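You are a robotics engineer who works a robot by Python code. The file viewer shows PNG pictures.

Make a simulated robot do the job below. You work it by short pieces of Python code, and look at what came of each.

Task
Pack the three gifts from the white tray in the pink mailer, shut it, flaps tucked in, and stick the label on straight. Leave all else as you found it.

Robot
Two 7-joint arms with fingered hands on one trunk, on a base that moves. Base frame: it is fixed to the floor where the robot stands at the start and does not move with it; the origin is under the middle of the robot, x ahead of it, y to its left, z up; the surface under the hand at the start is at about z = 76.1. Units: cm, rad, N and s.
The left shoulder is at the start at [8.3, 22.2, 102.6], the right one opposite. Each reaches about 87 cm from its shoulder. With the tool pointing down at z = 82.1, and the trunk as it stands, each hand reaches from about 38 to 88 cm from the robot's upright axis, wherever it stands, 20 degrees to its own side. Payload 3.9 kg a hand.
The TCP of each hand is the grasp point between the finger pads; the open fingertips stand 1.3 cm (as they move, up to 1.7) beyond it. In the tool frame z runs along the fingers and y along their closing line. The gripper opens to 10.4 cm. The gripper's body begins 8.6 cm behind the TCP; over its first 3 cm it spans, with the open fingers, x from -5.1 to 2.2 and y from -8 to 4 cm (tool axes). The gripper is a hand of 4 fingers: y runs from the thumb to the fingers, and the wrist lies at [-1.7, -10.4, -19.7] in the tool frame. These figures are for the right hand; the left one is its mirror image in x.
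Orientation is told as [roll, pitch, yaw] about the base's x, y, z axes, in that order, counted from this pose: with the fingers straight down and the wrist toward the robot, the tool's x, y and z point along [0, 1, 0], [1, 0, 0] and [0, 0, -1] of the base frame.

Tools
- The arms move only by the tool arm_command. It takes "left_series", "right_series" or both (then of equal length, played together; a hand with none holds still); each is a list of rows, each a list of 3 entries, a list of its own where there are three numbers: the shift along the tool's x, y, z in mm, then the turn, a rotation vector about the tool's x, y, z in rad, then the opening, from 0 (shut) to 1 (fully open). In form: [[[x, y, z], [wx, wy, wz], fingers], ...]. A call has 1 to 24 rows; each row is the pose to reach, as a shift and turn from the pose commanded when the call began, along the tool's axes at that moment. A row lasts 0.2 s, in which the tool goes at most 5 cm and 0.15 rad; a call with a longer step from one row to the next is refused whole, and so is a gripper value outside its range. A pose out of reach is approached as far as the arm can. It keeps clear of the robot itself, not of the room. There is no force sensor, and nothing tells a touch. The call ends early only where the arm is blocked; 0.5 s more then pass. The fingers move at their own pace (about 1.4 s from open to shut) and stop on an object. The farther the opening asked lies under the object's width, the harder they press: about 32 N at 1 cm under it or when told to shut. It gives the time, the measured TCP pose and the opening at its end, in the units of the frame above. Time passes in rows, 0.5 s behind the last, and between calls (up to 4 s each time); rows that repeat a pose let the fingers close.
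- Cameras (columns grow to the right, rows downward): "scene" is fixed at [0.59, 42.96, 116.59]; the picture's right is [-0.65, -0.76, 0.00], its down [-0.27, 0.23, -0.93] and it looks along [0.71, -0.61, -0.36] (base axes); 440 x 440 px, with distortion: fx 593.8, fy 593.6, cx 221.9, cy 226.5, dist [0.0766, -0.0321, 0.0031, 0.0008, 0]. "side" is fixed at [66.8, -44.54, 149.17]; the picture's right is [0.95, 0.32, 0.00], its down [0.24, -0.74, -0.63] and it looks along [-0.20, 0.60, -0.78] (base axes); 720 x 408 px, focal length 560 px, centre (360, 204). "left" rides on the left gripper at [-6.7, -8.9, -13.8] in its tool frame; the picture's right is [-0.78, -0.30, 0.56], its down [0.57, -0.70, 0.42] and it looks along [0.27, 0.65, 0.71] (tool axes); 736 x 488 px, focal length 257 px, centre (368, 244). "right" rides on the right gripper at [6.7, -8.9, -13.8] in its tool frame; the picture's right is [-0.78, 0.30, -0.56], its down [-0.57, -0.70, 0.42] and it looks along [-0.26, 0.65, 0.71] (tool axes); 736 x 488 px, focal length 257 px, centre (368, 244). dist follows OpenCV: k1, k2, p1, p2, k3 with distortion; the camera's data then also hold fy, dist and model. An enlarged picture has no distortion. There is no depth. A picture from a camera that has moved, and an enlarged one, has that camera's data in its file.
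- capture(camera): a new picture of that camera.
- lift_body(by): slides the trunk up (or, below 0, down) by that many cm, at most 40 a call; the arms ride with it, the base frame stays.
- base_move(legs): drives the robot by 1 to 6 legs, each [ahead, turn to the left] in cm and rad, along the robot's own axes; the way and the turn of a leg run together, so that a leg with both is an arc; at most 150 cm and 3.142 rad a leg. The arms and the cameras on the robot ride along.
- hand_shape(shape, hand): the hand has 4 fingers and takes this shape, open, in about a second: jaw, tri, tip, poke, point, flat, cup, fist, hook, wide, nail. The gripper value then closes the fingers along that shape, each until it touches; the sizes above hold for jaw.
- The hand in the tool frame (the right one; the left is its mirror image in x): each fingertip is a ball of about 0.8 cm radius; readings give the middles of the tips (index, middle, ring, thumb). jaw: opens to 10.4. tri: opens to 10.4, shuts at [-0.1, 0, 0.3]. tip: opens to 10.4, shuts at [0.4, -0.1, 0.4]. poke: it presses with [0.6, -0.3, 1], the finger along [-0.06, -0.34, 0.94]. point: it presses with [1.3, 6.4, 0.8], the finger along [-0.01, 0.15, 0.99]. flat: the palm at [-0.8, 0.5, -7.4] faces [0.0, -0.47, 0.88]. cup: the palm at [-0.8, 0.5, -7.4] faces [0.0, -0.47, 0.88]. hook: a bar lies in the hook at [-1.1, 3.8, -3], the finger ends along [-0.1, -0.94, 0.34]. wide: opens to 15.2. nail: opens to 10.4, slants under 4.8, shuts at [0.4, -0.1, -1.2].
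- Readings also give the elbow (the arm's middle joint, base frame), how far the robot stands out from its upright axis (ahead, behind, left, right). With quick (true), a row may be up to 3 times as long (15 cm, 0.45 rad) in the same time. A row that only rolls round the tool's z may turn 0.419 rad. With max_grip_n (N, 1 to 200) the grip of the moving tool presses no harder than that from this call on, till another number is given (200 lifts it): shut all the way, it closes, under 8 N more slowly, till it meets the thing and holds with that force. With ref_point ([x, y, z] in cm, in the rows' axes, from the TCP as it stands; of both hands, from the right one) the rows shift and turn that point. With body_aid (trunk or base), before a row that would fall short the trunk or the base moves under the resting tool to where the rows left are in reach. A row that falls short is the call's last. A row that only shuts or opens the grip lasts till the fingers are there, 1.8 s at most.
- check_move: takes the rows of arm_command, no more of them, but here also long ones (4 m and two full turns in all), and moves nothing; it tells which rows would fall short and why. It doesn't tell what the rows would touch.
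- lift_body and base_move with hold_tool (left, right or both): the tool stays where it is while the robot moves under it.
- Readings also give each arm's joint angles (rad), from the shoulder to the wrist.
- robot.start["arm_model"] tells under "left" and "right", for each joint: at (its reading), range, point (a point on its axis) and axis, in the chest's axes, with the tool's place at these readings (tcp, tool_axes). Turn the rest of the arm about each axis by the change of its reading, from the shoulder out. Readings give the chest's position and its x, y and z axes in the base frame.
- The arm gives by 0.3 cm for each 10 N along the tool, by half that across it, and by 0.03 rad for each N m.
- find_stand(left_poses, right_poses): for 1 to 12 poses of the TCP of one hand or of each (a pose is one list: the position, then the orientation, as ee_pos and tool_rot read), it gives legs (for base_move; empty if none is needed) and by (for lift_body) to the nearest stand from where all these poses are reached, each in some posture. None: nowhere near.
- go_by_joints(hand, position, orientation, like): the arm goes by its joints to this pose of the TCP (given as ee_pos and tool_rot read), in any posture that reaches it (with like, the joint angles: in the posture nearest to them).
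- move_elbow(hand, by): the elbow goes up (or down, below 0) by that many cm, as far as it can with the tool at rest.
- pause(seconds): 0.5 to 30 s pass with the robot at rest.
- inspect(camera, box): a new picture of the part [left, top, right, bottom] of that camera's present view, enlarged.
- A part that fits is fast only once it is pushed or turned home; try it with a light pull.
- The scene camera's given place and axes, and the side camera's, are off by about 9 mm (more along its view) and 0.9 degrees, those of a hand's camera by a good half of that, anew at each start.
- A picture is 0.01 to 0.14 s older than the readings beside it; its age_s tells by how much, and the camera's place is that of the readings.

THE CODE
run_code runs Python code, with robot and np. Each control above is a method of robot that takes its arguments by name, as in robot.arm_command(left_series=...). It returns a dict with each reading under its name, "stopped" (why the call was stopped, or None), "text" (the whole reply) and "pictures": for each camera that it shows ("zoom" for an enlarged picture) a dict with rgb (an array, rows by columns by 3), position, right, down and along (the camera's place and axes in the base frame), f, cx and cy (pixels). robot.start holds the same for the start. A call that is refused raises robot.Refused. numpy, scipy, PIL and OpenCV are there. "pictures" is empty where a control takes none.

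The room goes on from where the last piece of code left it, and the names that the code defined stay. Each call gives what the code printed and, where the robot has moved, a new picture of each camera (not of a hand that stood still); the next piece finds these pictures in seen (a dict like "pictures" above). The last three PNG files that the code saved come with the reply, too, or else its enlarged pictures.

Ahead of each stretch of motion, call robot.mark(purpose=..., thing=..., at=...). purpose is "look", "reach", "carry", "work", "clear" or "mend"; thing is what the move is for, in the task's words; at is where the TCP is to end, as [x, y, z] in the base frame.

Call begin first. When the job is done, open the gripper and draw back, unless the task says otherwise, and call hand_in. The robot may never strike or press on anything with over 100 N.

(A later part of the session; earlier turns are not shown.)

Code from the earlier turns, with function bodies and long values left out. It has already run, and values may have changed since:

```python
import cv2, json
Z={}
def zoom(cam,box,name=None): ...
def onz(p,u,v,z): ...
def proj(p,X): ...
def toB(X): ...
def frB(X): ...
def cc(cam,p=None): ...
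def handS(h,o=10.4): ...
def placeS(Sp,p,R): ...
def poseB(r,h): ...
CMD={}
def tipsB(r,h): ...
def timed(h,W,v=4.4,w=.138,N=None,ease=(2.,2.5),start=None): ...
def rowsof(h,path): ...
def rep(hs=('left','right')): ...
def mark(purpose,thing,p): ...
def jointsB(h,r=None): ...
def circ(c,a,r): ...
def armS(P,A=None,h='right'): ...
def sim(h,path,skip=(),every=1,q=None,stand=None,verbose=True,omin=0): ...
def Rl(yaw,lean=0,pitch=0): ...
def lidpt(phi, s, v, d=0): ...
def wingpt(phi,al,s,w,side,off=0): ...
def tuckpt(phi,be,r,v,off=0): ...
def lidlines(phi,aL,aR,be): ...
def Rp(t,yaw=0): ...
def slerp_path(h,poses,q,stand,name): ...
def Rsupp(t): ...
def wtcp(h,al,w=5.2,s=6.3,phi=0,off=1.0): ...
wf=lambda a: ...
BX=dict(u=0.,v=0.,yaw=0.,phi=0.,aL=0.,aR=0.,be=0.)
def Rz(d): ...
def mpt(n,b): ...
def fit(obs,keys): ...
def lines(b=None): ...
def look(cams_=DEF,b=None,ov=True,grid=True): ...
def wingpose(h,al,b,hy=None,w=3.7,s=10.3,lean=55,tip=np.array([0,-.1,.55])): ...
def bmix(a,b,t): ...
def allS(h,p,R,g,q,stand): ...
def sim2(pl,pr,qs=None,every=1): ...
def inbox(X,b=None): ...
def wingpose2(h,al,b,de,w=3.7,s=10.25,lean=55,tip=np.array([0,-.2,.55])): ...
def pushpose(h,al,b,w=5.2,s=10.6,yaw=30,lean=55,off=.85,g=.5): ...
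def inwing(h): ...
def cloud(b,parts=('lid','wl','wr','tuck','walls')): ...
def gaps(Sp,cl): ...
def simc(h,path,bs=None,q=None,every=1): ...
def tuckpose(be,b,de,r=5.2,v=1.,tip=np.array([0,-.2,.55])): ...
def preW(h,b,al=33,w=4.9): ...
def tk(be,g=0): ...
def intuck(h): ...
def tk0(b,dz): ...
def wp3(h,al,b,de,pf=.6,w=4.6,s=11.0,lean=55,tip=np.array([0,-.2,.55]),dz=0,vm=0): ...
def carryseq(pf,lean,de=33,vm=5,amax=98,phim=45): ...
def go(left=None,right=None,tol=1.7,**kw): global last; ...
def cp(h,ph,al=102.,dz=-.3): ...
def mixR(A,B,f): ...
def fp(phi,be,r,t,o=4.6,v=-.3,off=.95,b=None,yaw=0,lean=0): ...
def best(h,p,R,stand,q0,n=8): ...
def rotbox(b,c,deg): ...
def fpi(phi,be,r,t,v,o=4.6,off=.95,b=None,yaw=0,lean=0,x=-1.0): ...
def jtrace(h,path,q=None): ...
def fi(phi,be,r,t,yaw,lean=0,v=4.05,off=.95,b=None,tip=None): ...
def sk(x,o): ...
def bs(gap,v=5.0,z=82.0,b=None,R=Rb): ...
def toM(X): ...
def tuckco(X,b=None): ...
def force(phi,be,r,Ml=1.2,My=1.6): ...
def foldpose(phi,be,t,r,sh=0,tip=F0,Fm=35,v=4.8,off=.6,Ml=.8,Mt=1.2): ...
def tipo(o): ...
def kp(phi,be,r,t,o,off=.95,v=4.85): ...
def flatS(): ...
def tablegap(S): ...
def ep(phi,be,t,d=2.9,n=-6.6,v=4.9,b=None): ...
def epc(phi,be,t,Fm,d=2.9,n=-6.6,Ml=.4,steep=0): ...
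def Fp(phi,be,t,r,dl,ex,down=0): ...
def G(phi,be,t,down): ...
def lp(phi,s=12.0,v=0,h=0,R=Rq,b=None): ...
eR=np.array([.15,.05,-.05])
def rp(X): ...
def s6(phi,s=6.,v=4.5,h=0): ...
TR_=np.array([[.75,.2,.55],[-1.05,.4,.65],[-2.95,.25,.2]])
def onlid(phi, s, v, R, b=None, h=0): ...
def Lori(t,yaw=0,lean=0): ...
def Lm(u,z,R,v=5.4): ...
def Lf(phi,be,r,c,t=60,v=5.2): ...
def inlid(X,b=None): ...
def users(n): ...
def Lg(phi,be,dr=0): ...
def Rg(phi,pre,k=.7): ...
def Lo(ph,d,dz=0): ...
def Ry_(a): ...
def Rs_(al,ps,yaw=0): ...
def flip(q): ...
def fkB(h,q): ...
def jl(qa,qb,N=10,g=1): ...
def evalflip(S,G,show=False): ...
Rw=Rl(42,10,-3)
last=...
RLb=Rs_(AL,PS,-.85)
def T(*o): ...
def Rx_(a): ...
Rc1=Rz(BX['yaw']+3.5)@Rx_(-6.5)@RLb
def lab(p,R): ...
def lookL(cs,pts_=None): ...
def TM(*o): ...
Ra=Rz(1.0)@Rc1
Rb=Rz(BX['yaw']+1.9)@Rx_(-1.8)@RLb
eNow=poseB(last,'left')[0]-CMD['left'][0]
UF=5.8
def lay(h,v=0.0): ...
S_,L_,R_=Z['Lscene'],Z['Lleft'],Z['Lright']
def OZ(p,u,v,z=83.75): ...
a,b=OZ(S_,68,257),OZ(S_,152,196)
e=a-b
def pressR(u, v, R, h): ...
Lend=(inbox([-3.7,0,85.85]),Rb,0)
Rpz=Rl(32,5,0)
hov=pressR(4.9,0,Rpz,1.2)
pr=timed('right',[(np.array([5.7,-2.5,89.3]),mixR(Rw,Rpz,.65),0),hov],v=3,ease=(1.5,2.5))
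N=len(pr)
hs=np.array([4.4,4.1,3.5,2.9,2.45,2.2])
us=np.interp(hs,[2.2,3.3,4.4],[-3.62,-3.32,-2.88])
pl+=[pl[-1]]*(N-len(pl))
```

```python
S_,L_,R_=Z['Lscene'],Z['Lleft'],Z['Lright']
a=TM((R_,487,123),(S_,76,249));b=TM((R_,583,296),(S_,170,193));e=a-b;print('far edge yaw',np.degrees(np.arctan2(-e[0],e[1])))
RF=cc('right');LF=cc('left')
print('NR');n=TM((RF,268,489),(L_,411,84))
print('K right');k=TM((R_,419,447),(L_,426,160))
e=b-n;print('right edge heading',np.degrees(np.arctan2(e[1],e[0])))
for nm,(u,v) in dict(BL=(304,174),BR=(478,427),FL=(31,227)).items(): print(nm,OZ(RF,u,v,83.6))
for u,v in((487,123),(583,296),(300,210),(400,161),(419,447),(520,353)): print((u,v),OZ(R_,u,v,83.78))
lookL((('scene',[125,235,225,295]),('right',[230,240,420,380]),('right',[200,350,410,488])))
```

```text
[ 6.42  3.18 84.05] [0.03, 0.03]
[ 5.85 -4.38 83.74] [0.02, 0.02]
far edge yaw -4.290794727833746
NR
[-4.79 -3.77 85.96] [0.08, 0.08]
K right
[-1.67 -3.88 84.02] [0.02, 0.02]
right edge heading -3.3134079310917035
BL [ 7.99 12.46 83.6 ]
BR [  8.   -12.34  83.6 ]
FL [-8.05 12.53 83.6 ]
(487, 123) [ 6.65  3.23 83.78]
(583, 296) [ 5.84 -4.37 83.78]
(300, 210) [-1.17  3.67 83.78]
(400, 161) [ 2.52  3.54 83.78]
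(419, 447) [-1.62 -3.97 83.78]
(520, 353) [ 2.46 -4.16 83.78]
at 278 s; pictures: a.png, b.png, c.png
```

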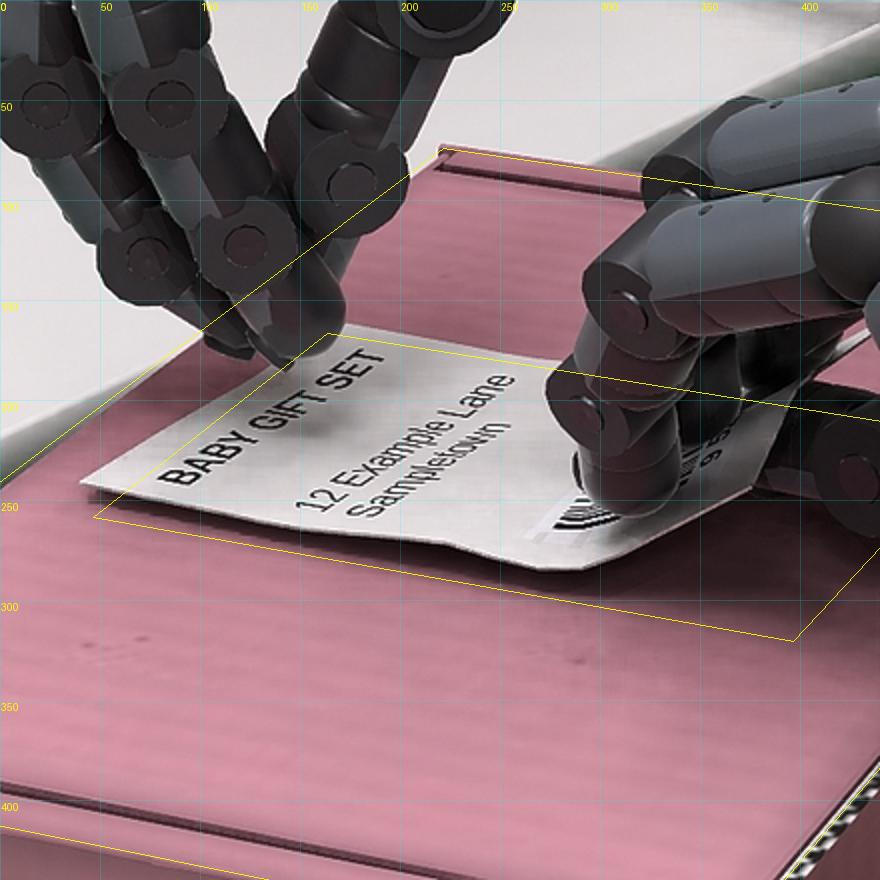

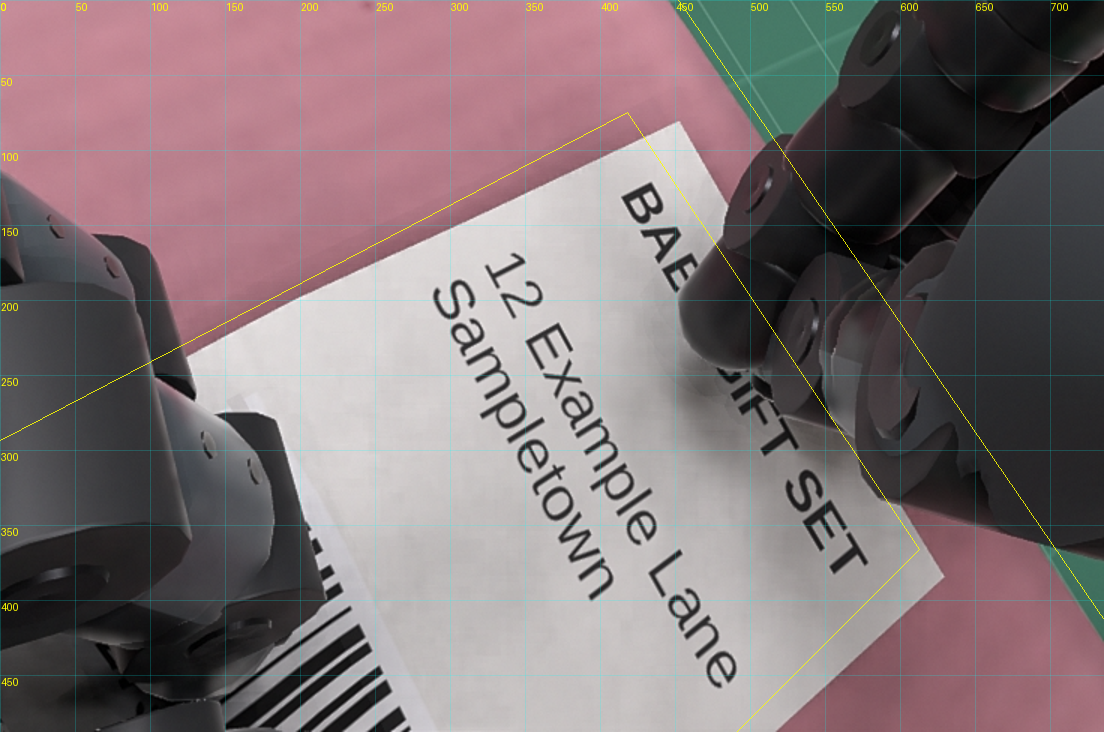

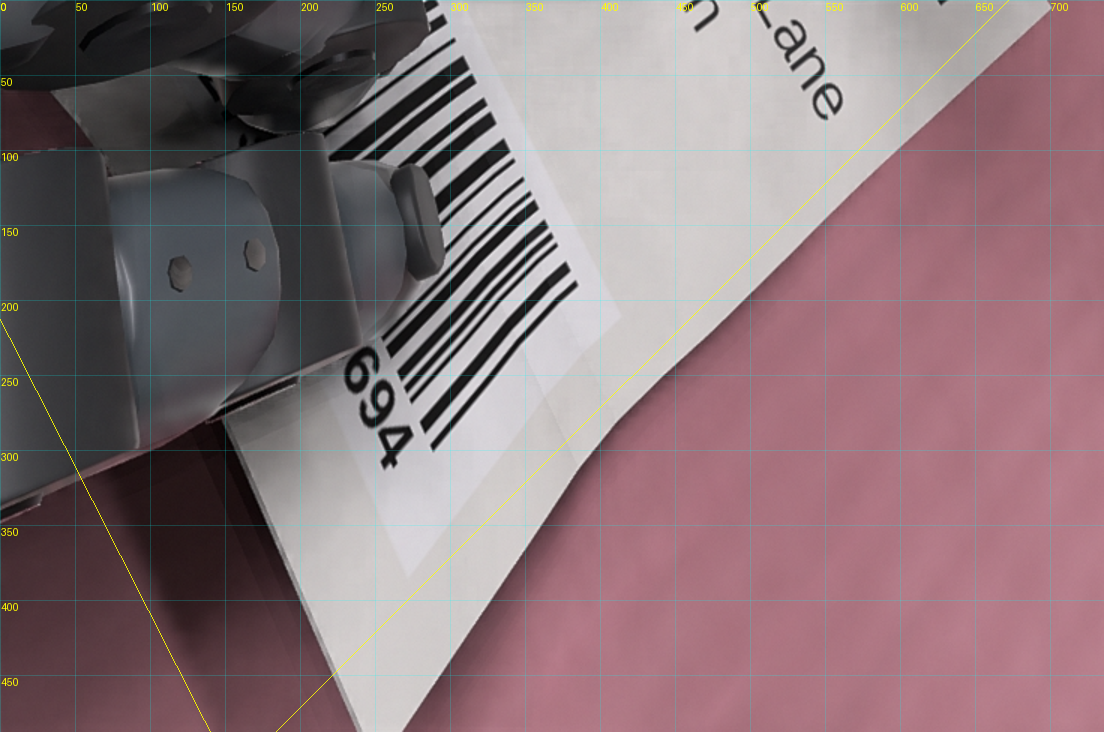

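```python
p0,Rr,_=CMD['left']
pl=[(p0,Rz(3.8*f)@Rr,0) for f in(.3,.75,1)]
mark('carry','label',p0);go(left=pl)
lookL((('scene',[125,235,225,295]),('right',[230,240,420,380]),('right',[200,350,410,488])))
```

```text
t 279.0 left tcp [-2.87  0.08 85.78] err [-0.07  0.03 -0.17] [-0.1  -0.19  0.  ] open 0.01 q [-0.504, 0.23, -0.548, 2.152, 0.576, 0.143, -0.403] elbow [-59.04   9.21  90.68]
  tipsT [[-0.68, 0.41, 0.35], [1.1, 0.69, 0.43], [2.99, 0.46, 0.05], [-0.07, -0.65, 0.3]] 
  tipsB [[-2.5, -0.62, 86.12], [-1.96, 1.09, 85.94], [-2.05, 2.98, 85.52], [-2.96, -0.13, 85.1]]
  stand [-47.99 -15.77   0.2  116.81]
at 281 s; pictures: scene, left, side, a.png, b.png, c.png
```

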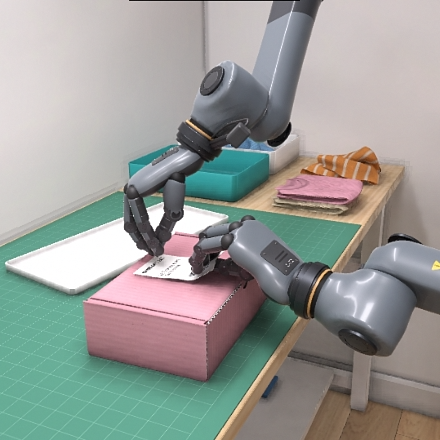

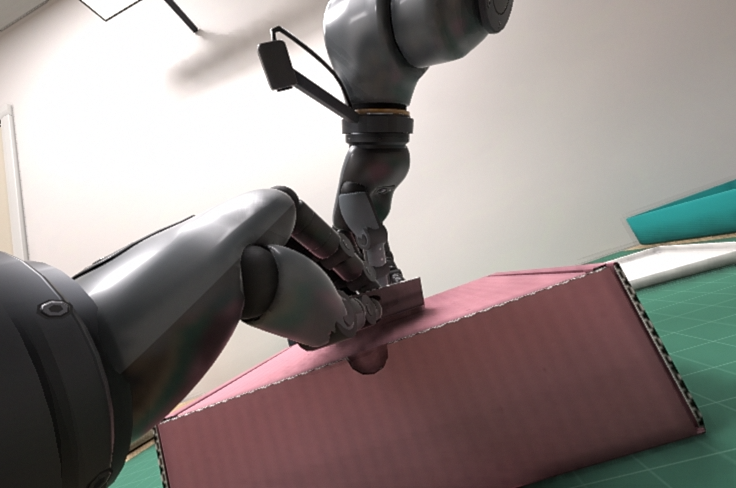

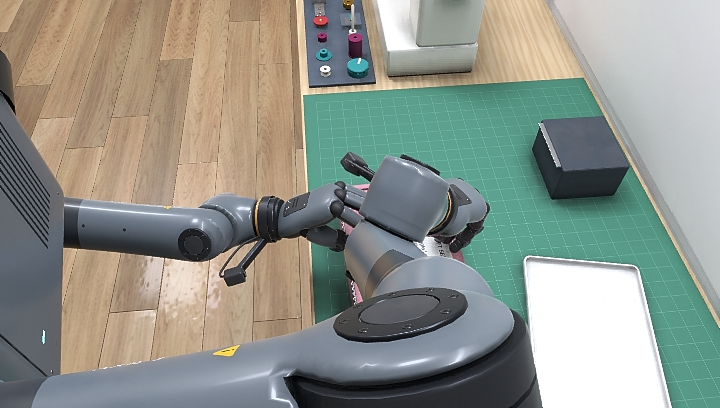

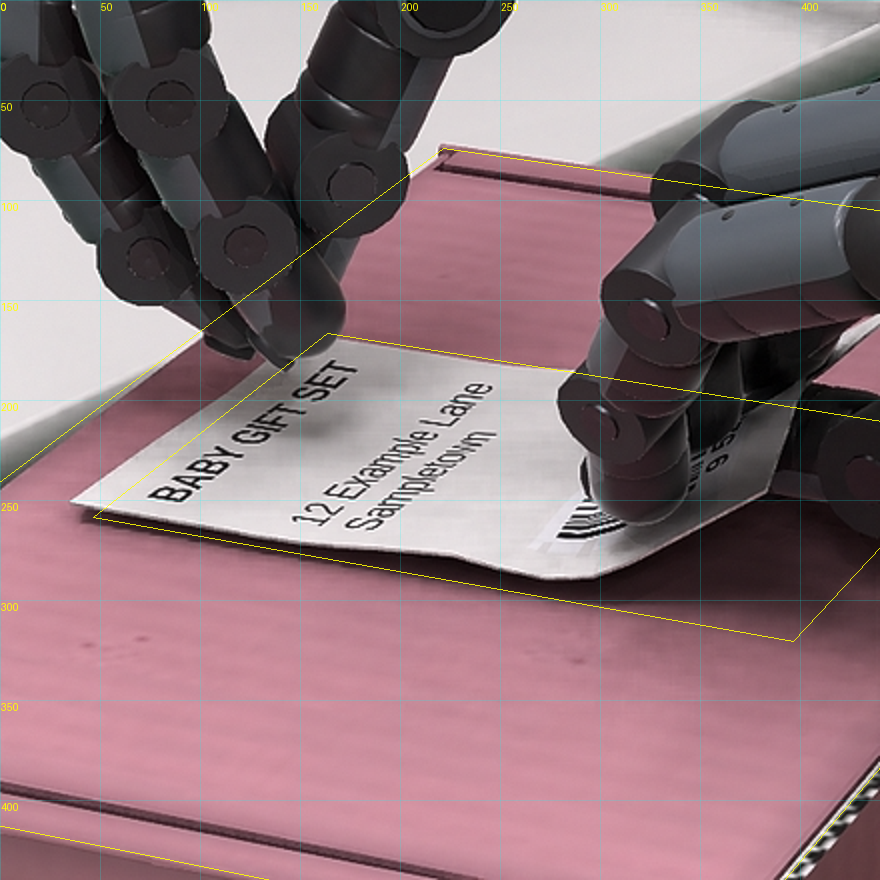

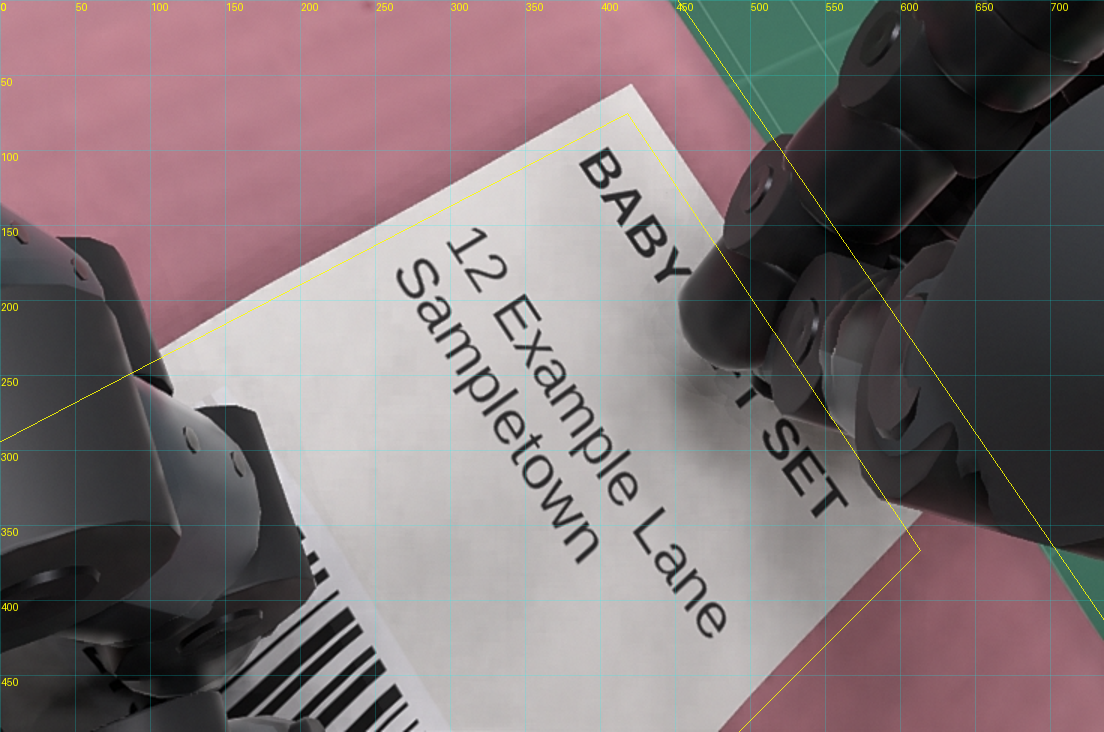

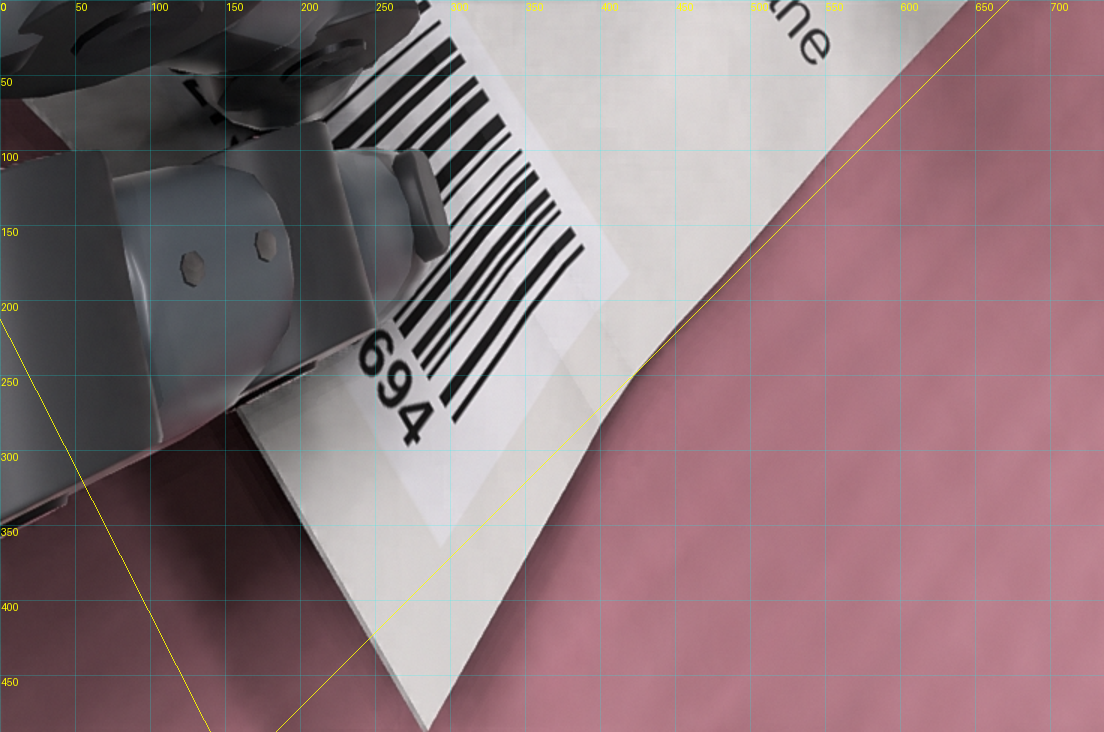

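```python
S_=Z['Lscene'];Rc_=Z['Lright'];Rb_=cc('right',zoom('right',[230,240,420,380]))
a=TM((Rb_,421,56),(S_,35,251));b=OZ(Rb_,615,342,83.76);e=a-b;print(b,'far edge yaw',np.degrees(np.arctan2(-e[0],e[1])))
for z in (83.76,83.9): print([OZ(Rc_,u,v,z).round(2).tolist() for u,v in((645,0),(540,118),(425,247))])
k=OZ(Rc_,425,247,83.95);e=b-k;print('right edge',np.degrees(np.arctan2(e[1],e[0])))
k=TM((Rb_,160,201),(S_,272,289));e=a-k;print('left edge',np.degrees(np.arctan2(e[1],e[0])))
n=TM((Rc_,285,487),(cc('left'),421,279));e=b-n;print('NR-FR',np.degrees(np.arctan2(e[1],e[0])))
```

```text
[ 6.01  4.1  84.04] [0.04, 0.04]
[ 6.2  -3.45 83.76] far edge yaw 1.440719984064161
[[4.83, -3.4, 83.76], [1.62, -3.61, 83.76], [-1.14, -3.79, 83.76]]
[[4.74, -3.37, 83.9], [1.56, -3.58, 83.9], [-1.17, -3.75, 83.9]]
right edge 2.257949668234515
[-1.01  3.69 84.06] [0.55, 0.55]
left edge 3.367564723122829
[-4.37 -3.97 85.97] [0.07, 0.07]
NR-FR 2.839074067570497
at 283 s; pictures: 442_zoom.png
```

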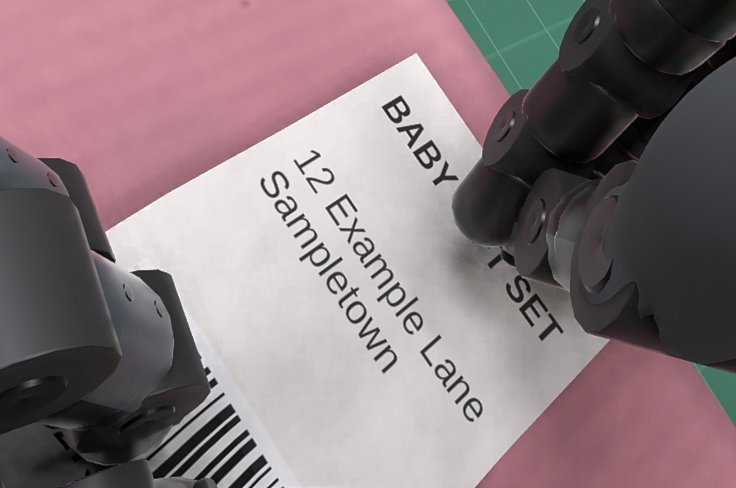

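```python
def edges(p,z=83.85):
    im=p['rgb'].astype(float);m=(im[...,1]>im[...,0]*.9)&(im[...,0]>120)   # white paper, not pink
    out={}
    def scan(P):   # P: n x k x 3 points in mailer coords, from inside to outside
        q=proj(p,frB(inbox(P.reshape(-1,3)))).reshape(*P.shape[:2],2).astype(np.float32)
        s=cv2.remap((im[...,1]/np.maximum(im[...,0],1)).astype(np.float32),q[...,0]-.5,q[...,1]-.5,cv2.INTER_LINEAR)
        j=np.argmax(s<.85,axis=1);return P[np.arange(len(P)),j]
    t=np.linspace(0,1,200)
    for nm,us,a,b in(('left',np.linspace(1,5,20),3.0,5.2),('right',np.linspace(0,5,20),-2.9,-5)):
        P=np.stack([np.stack([np.full_like(t,u),a+(b-a)*t,np.full_like(t,z)],1) for u in us]);E=scan(P);c=np.polyfit(E[:,0],E[:,1],1);out[nm]=(round(np.degrees(np.arctan(c[0])),2),round(np.polyval(c,3),2),round(np.std(E[:,1]-np.polyval(c,E[:,0])),3))
    return out
for i in range(3):
    r=robot.inspect(camera='right',box=[210,240,440,440]);p=cc('right',r['pictures']['zoom']);print(r.get('t'),edges(p))
print(OZ(Rb_,416,54,84.04),OZ(Rb_,421,56,84.04))
```

```text
None {'left': (np.float64(1.91), np.float64(4.1), np.float64(0.004)), 'right': (np.float64(3.18), np.float64(-3.49), np.float64(0.017))}
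None {'left': (np.float64(1.95), np.float64(4.1), np.float64(0.005)), 'right': (np.float64(3.15), np.float64(-3.49), np.float64(0.016))}
None {'left': (np.float64(1.96), np.float64(4.1), np.float64(0.004)), 'right': (np.float64(3.2), np.float64(-3.5), np.float64(0.016))}
[ 5.89  4.19 84.04] [ 5.97  4.09 84.04]
at 285 s; pictures: 443_zoom.png, 444_zoom.png, 445_zoom.png
```

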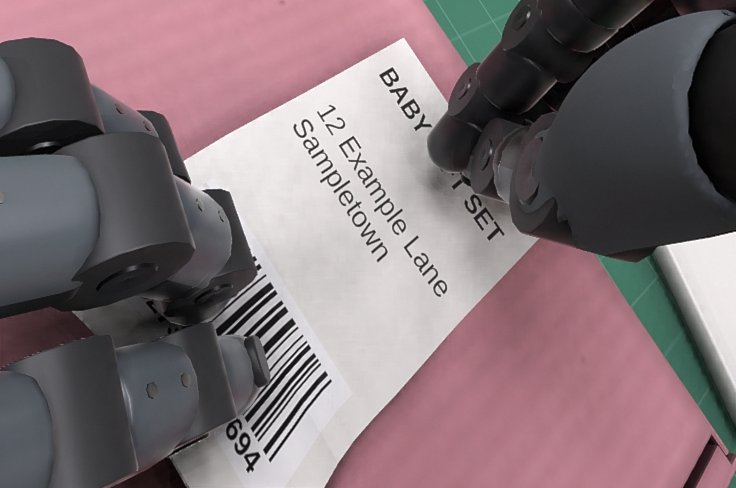

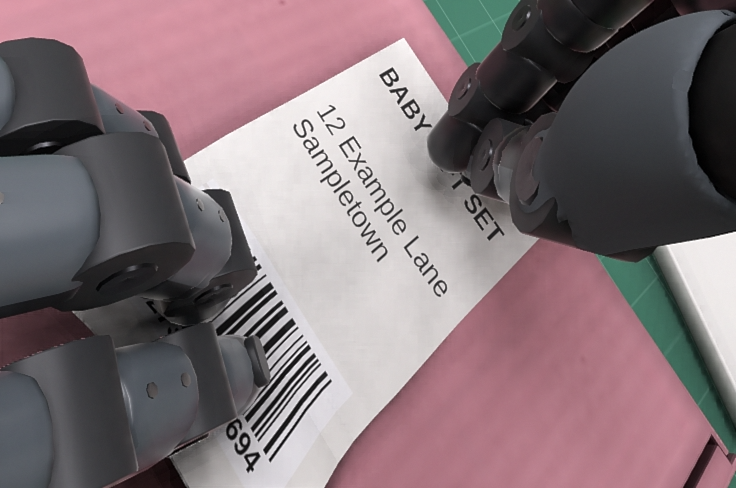

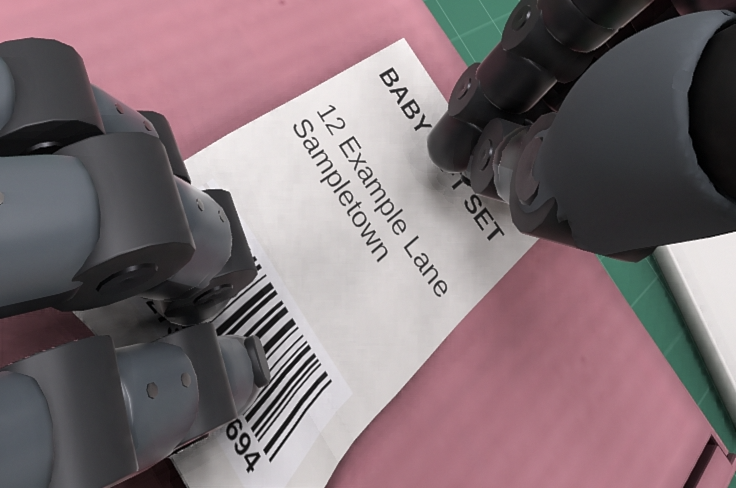

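```python
p0,Rr,_=CMD['left']
mark('carry','label',p0);go(left=[(p0,Rz(-2.05*f)@Rr,0) for f in(.5,1)])
p=cc('right',zoom('right',[210,240,440,440]));E_=edges(p);print(E_);yw=(E_['left'][0]+E_['right'][0])/2
if abs(yw)<1.1:
    pr=[pressR(4.7,0,Rpz,h) for h in(.8,.3,-.05,-.18,-.18)]
    mark('work','label',pr[-1][0]);go(right=pr)
    p=cc('right',zoom('right',[210,240,440,440]));print(edges(p,83.78))
lookL((('scene',[125,235,225,295]),('right',[210,240,440,440])))
```

```text
t 285.6 left tcp [-2.86  0.04 85.77] err [-0.06 -0.01 -0.18] [-0.11 -0.13  0.05] open 0.01 q [-0.48, 0.278, -0.55, 2.152, 0.592, 0.147, -0.375] elbow [-58.7   10.91  90.61]
  tipsT [[-0.68, 0.41, 0.35], [1.05, 0.69, 0.23], [2.99, 0.46, 0.05], [0.01, -0.68, 0.2]] 
  tipsB [[-2.51, -0.68, 86.11], [-2.09, 1.03, 86.04], [-1.93, 2.91, 85.5], [-3.03, -0.06, 85.09]]
  stand [-47.99 -15.75   0.2  116.81]
{'left': (np.float64(0.1), np.float64(3.86), np.float64(0.006)), 'right': (np.float64(1.27), np.float64(-3.73), np.float64(0.016))}
t 287.2 right tcp [ 5.17  0.37 85.23] err [0.17 0.18 0.04] [ 0.16 -0.17  0.2 ] open 0.0 q [1.765, 0.677, -2.114, 1.89, 0.63, -0.616, 1.911] elbow [ -6.58 -36.17 125.15]
  tipsT [[0.64, 0.03, 0.2], [-1.03, 0.76, 0.51], [-3.04, 0.39, 0.17], [-0.39, 0.15, 0.1]] 
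  tipsB [[4.84, 0.94, 85.09], [6.33, -0.06, 84.63], [7.1, -1.98, 84.8], [5.5, 0.12, 85.1]]
  stand [-48.05 -15.78   0.2  116.81]
{'left': (np.float64(0.38), np.float64(3.81), np.float64(0.008)), 'right': (np.float64(0.94), np.float64(-3.88), np.float64(0.019))}
at 288 s; pictures: scene, right, side, a.png, b.png
```

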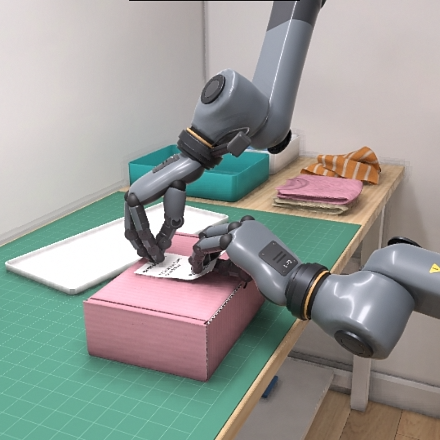

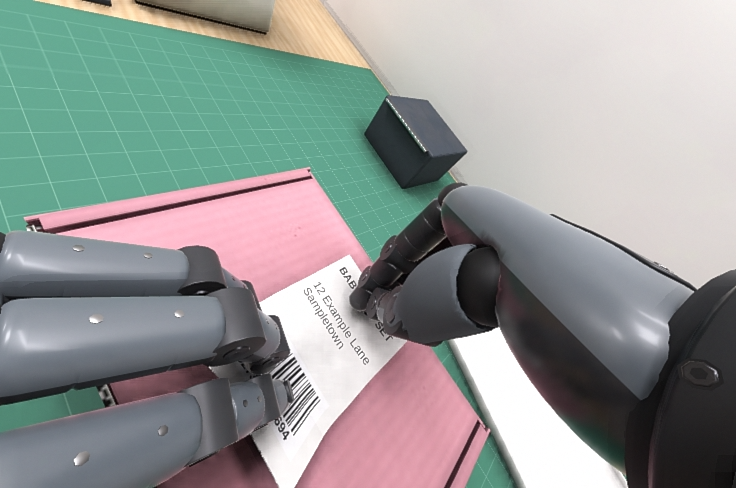

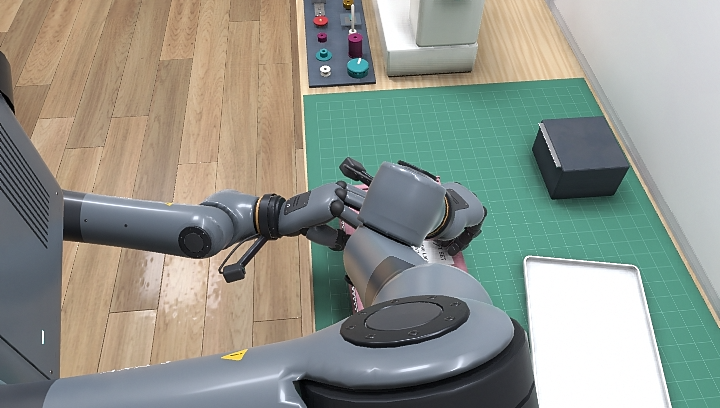

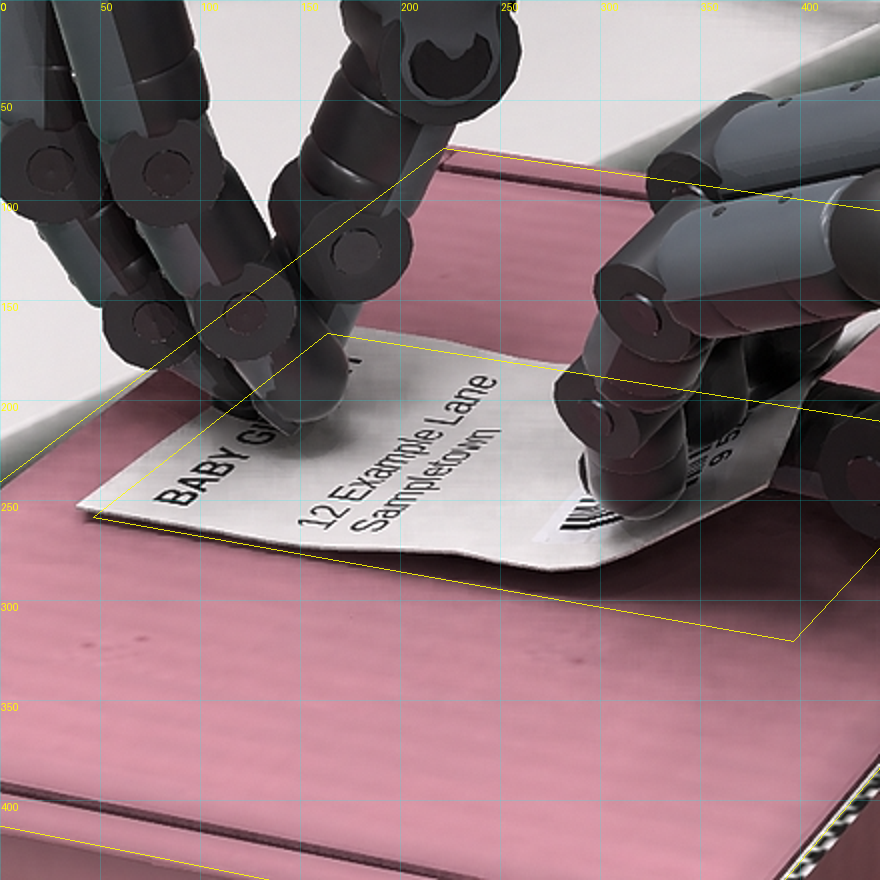

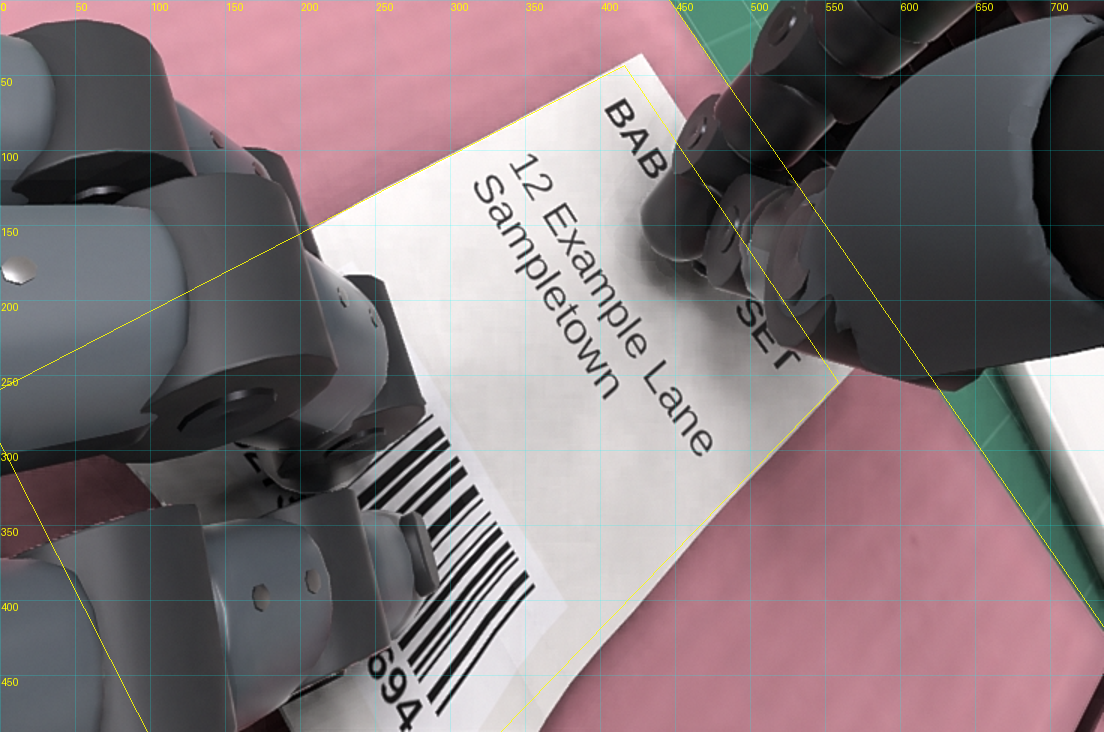

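```python
p0,Rr,_=CMD['left'];m0=toM(p0)
Rst=Rp(58,BX['yaw']-12);gS=.33
TL3=np.array([[-.88,2.5,.39],[1.03,2.5,.35],[3.2,2.5,0],[0,-2.55,.35]])
tip=inbox([-6.3,9.3,84.6]);Pst=tip-Rst@TL3[1]
print('steady',toM(Pst),toM(Pst+TL3@Rst.T))
M=lambda u,v,z:inbox([u,v,z])
pl=[(M(m0[0],m0[1],m0[2]+.35),Rr,0),(M(m0[0]+.1,m0[1],m0[2]+.75),Rr,.14),(M(m0[0]-.2,m0[1],m0[2]+.85),Rr,.15),(M(m0[0]-1.3,m0[1],m0[2]+.85),Rr,.15),(M(m0[0]-3,m0[1]+.2,m0[2]+.8),Rr,.17)]
ms=toM(Pst)
pl+=timed('left',[(M(-9.3,3,86),mixR(Rr,Rst,.4),.28),(M(-9.2,7,84.4),mixR(Rr,Rst,.9),gS),(Pst+[-.1,0,.5],Rst,gS)],v=2.6,ease=(.6,2),start=pl[-1])+[(Pst+[0,0,-.05],Rst,gS),(Pst+[0,0,-.3],Rst,gS)]
cl=cloud(BX)
for c in pl: print(toM(c[0]).round(2),round(c[2],2),gaps(placeS(handS('left',c[2]*10.4),c[0],c[1]),cl),round(tablegap(placeS(handS('left',c[2]*10.4),c[0],c[1])),1))
sim2(pl,[tuple(CMD['right'])]*len(pl),every=3)
print(robot.check_move(left_series=rowsof('left',pl))['text'])
```

```text
steady [-8.1   8.63 82.67] [[-6.66  7.42 84.58]
 [-6.3   9.3  84.6 ]
 [-6.14 11.48 84.79]
 [-9.13  8.85 80.32]]
[-3.65  0.08 86.3 ] 0 {'lid': 0.9, 'wl': 6.9, 'wr': 10.1, 'tuck': 1.4, 'walls': 1.5} 8.2
[-3.55  0.08 86.7 ] 0.14 {'lid': 0.7, 'wl': 7.1, 'wr': 10.2, 'tuck': 1.4, 'walls': 1.6} 8.2
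[-3.85  0.08 86.8 ] 0.15 {'lid': 0.7, 'wl': 7.3, 'wr': 10.2, 'tuck': 1.4, 'walls': 1.6} 8.2
[-4.95  0.08 86.8 ] 0.15 {'lid': 0.7, 'wl': 7.9, 'wr': 10.2, 'tuck': 1.1, 'walls': 1.3} 8.2
[-6.65  0.28 86.75] 0.17 {'lid': 0.6, 'wl': 7.9, 'wr': 10.4, 'tuck': 0.6, 'walls': 0.7} 8.1
[-8.16  1.29 86.52] 0.22 {'lid': 0.7, 'wl': 7.1, 'wr': 11.5, 'tuck': 0.7, 'walls': 0.6} 7.6
[-9.3   3.02 85.99] 0.28 {'lid': 1.6, 'wl': 5.6, 'wr': 13.1, 'tuck': 1.6, 'walls': 1.4} 6.9
[-9.27  5.1  85.26] 0.32 {'lid': 1.7, 'wl': 3.8, 'wr': 14.8, 'tuck': 1.7, 'walls': 1.4} 6.0
[-9.19  7.1  84.35] 0.33 {'lid': 1.7, 'wl': 2.2, 'wr': 16.4, 'tuck': 1.6, 'walls': 1.4} 5.0
[-8.51  8.3  83.47] 0.33 {'lid': 0.9, 'wl': 1.1, 'wr': 17.5, 'tuck': 0.9, 'walls': 0.7} 4.1
[-8.2   8.63 83.17] 0.33 {'lid': 0.6, 'wl': 0.8, 'wr': 17.8, 'tuck': 0.7, 'walls': 0.4} 3.8
[-8.1   8.63 82.62] 0.33 {'lid': 0.0, 'wl': 0.2, 'wr': 17.7, 'tuck': 0.4, 'walls': 0.3} 3.3
[-8.1   8.63 82.37] 0.33 {'lid': -0.2, 'wl': -0.0, 'wr': 17.7, 'tuck': 0.2, 'walls': 0.1} 3.0
0 gap 4.0 [-2. -1. 87.] | L e0.0 [-0.48  0.27 -0.54  2.17  0.59  0.13 -0.37] [-59.  11.  91.] | R e0.0 [ 1.76  0.67 -2.11  1.89  0.63 -0.62  1.91] [ -7. -36. 125.]
3 gap 4.6 [-8.  1. 92.] | L e0.0 [-0.53  0.29 -0.55  2.21  0.58  0.13 -0.38] [-60.  11.  91.] | R e0.0 [ 1.76  0.67 -2.11  1.89  0.63 -0.62  1.91] [ -7. -36. 125.]
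6 gap 6.9 [-10.   3.  91.] | L e0.0 [-0.65  0.42 -0.53  2.28  0.55  0.21 -0.38] [-64.  13.  94.] | R e0.0 [ 1.76  0.67 -2.11  1.89  0.63 -0.62  1.91] [ -7. -36. 125.]
9 gap 10.8 [-9.  7. 88.] | L e0.0 [-0.62  0.5  -0.44  2.21  0.55  0.24 -0.38] [-63.  16.  95.] | R e0.0 [ 1.76  0.67 -2.11  1.89  0.63 -0.62  1.91] [ -7. -36. 125.]
12 gap 11.1 [-6.  7. 84.] | L e0.0 [-0.59  0.51 -0.45  2.17  0.55  0.27 -0.37] [-63.  16.  94.] | R e0.0 [ 1.76  0.67 -2.11  1.89  0.63 -0.62  1.91] [ -7. -36. 125.]
every row is in reach
left fingertips at the last pose, as now bent (base frame): [[48.3, 2.8, 82.5], [47.8, 4.5, 82.7], [47.0, 6.3, 82.8], [47.3, 3.3, 81.6]]
at 290 s; pictures: scene, side
```

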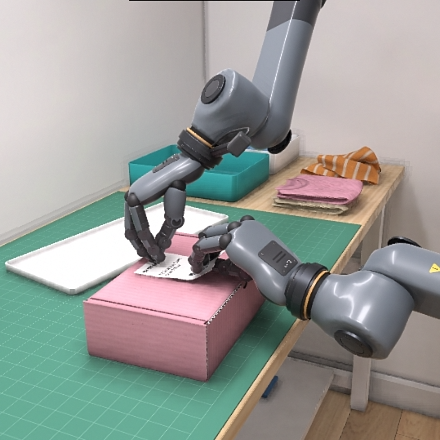

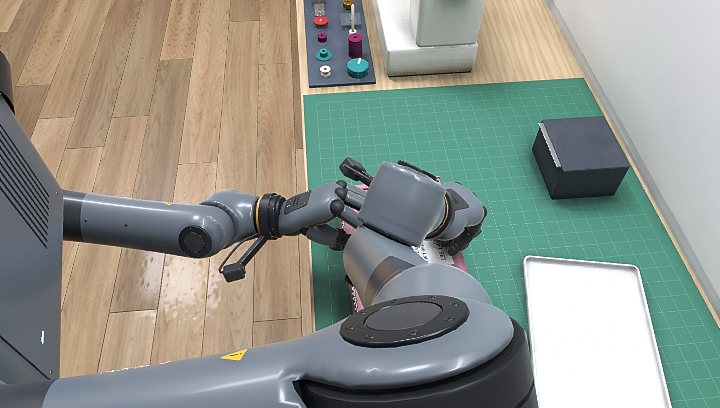

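```python
rel=pl[:5]
mark('clear','label',rel[-1][0]);go(left=rel)
lookL((('scene',[125,225,245,305]),('right',[150,240,440,488])));print(edges(Z['Lright'],83.78))
```

```text
t 291.8 left tcp [-5.94  0.1  86.78] err [-0.14 -0.02  0.03] [-0.11 -0.3   0.05] open 2.08 q [-0.571, 0.344, -0.569, 2.241, 0.616, 0.178, -0.407] elbow [-61.43  12.03  92.44]
  tipsT [[-0.84, 1.65, 0.41], [1.1, 1.59, 0.25], [3.08, 1.7, -0.01], [-0.06, -2.09, 0.21]] 
  tipsB [[-4.96, -0.69, 88.2], [-4.7, 1.2, 87.81], [-4.43, 3.17, 87.6], [-6.82, -0.18, 84.89]]
  stand [-47.97 -15.74   0.2  116.91]
{'left': (np.float64(-19.64), np.float64(3.42), np.float64(0.271)), 'right': (np.float64(10.05), np.float64(-3.12), np.float64(0.149))}
at 293 s; pictures: scene, left, side, a.png, b.png
```

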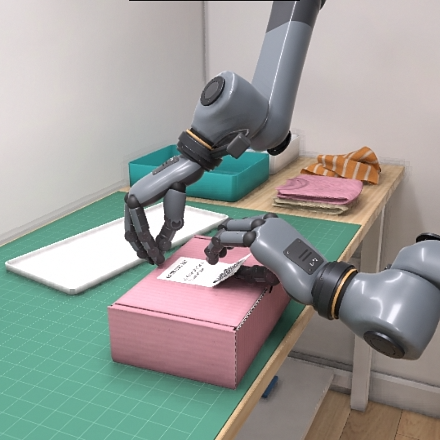

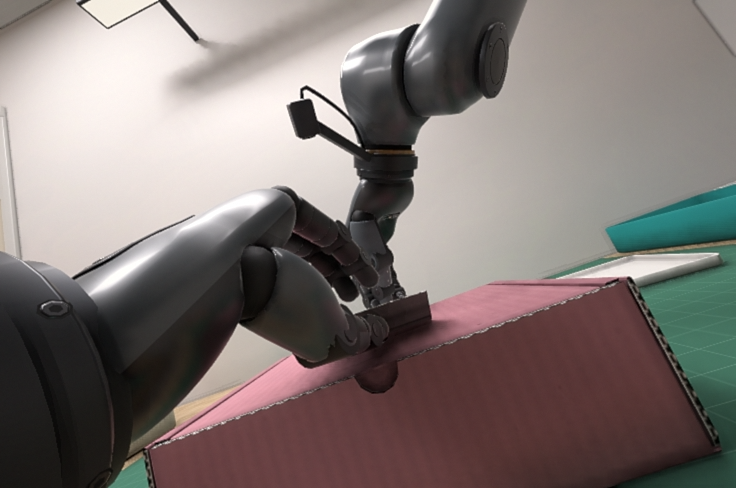

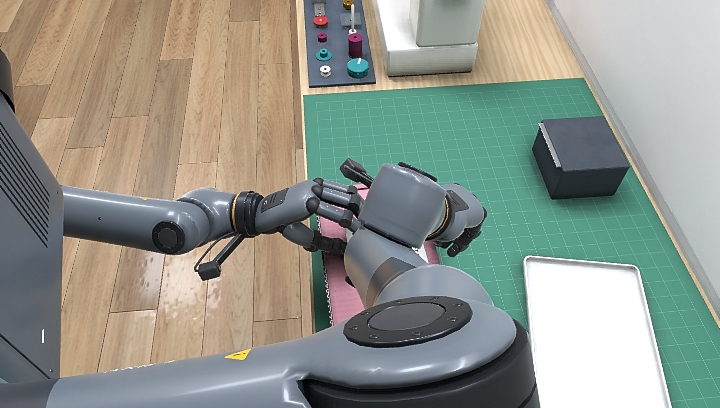

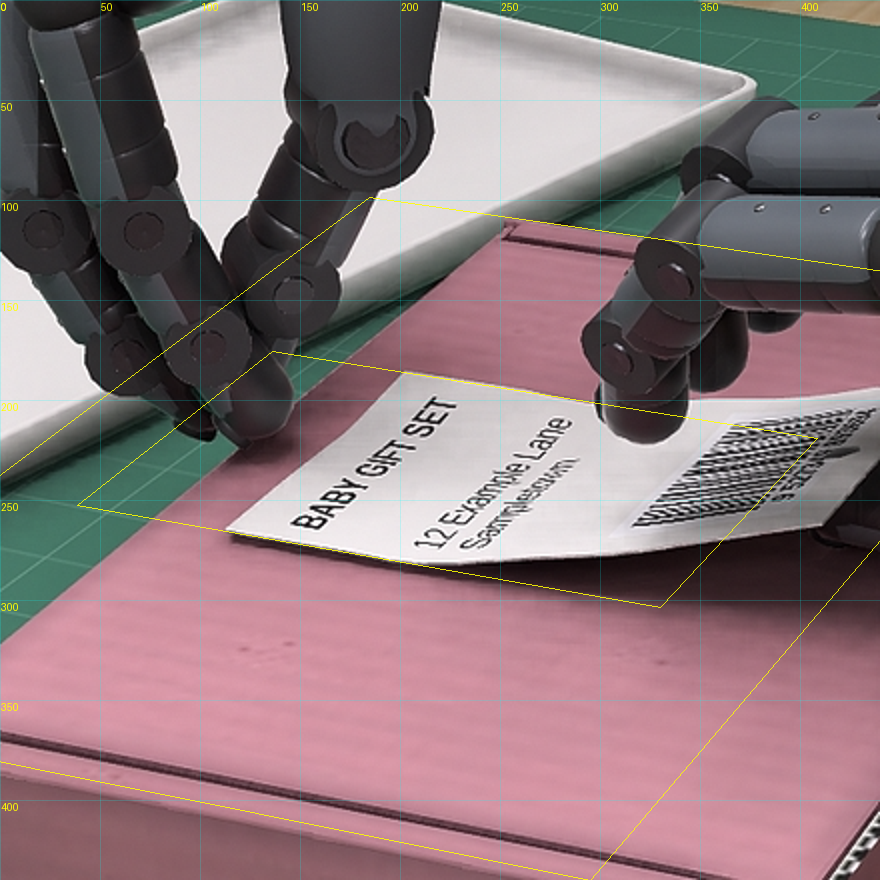

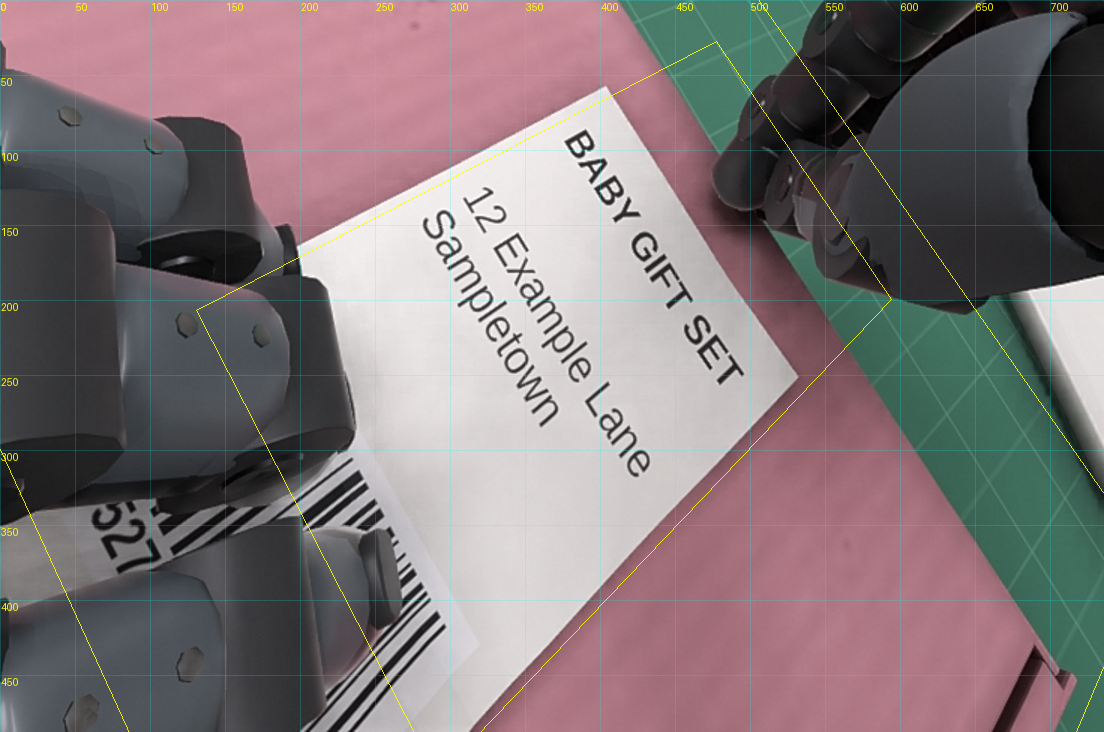

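```python
rep()
look((('scene',[195,240,285,300]),('left',[320,275,460,385]),('scene',[90,200,310,400])),ov=False)
```

```text
t 291.8 left tcp [-5.94  0.1  86.78] err [-0.14 -0.02  0.03] [-0.11 -0.3   0.05] open 2.08 q [-0.571, 0.344, -0.569, 2.241, 0.616, 0.178, -0.407] elbow [-61.43  12.03  92.44]
  tipsT [[-0.84, 1.65, 0.41], [1.1, 1.59, 0.25], [3.08, 1.7, -0.01], [-0.06, -2.09, 0.21]] 
  tipsB [[-4.96, -0.69, 88.2], [-4.7, 1.2, 87.81], [-4.43, 3.17, 87.6], [-6.82, -0.18, 84.89]]
t 291.8 right tcp [ 5.17  0.35 85.06] err [ 0.18  0.17 -0.13] [ 0.18 -0.09  0.2 ] open 0.0 q [1.758, 0.674, -2.114, 1.885, 0.623, -0.616, 1.913] elbow [ -6.73 -36.05 125.3 ]
  tipsT [[0.73, -0.16, 0.22], [-1.08, 0.83, 0.65], [-3.04, 0.39, 0.17], [-0.43, 0.22, -0.05]] 
  tipsB [[4.64, 0.9, 84.91], [6.42, -0.07, 84.32], [7.11, -1.99, 84.62], [5.59, 0.1, 85.07]]
  stand [-47.97 -15.74   0.2  116.91]
at 296 s; pictures: a.png, b.png, c.png
```

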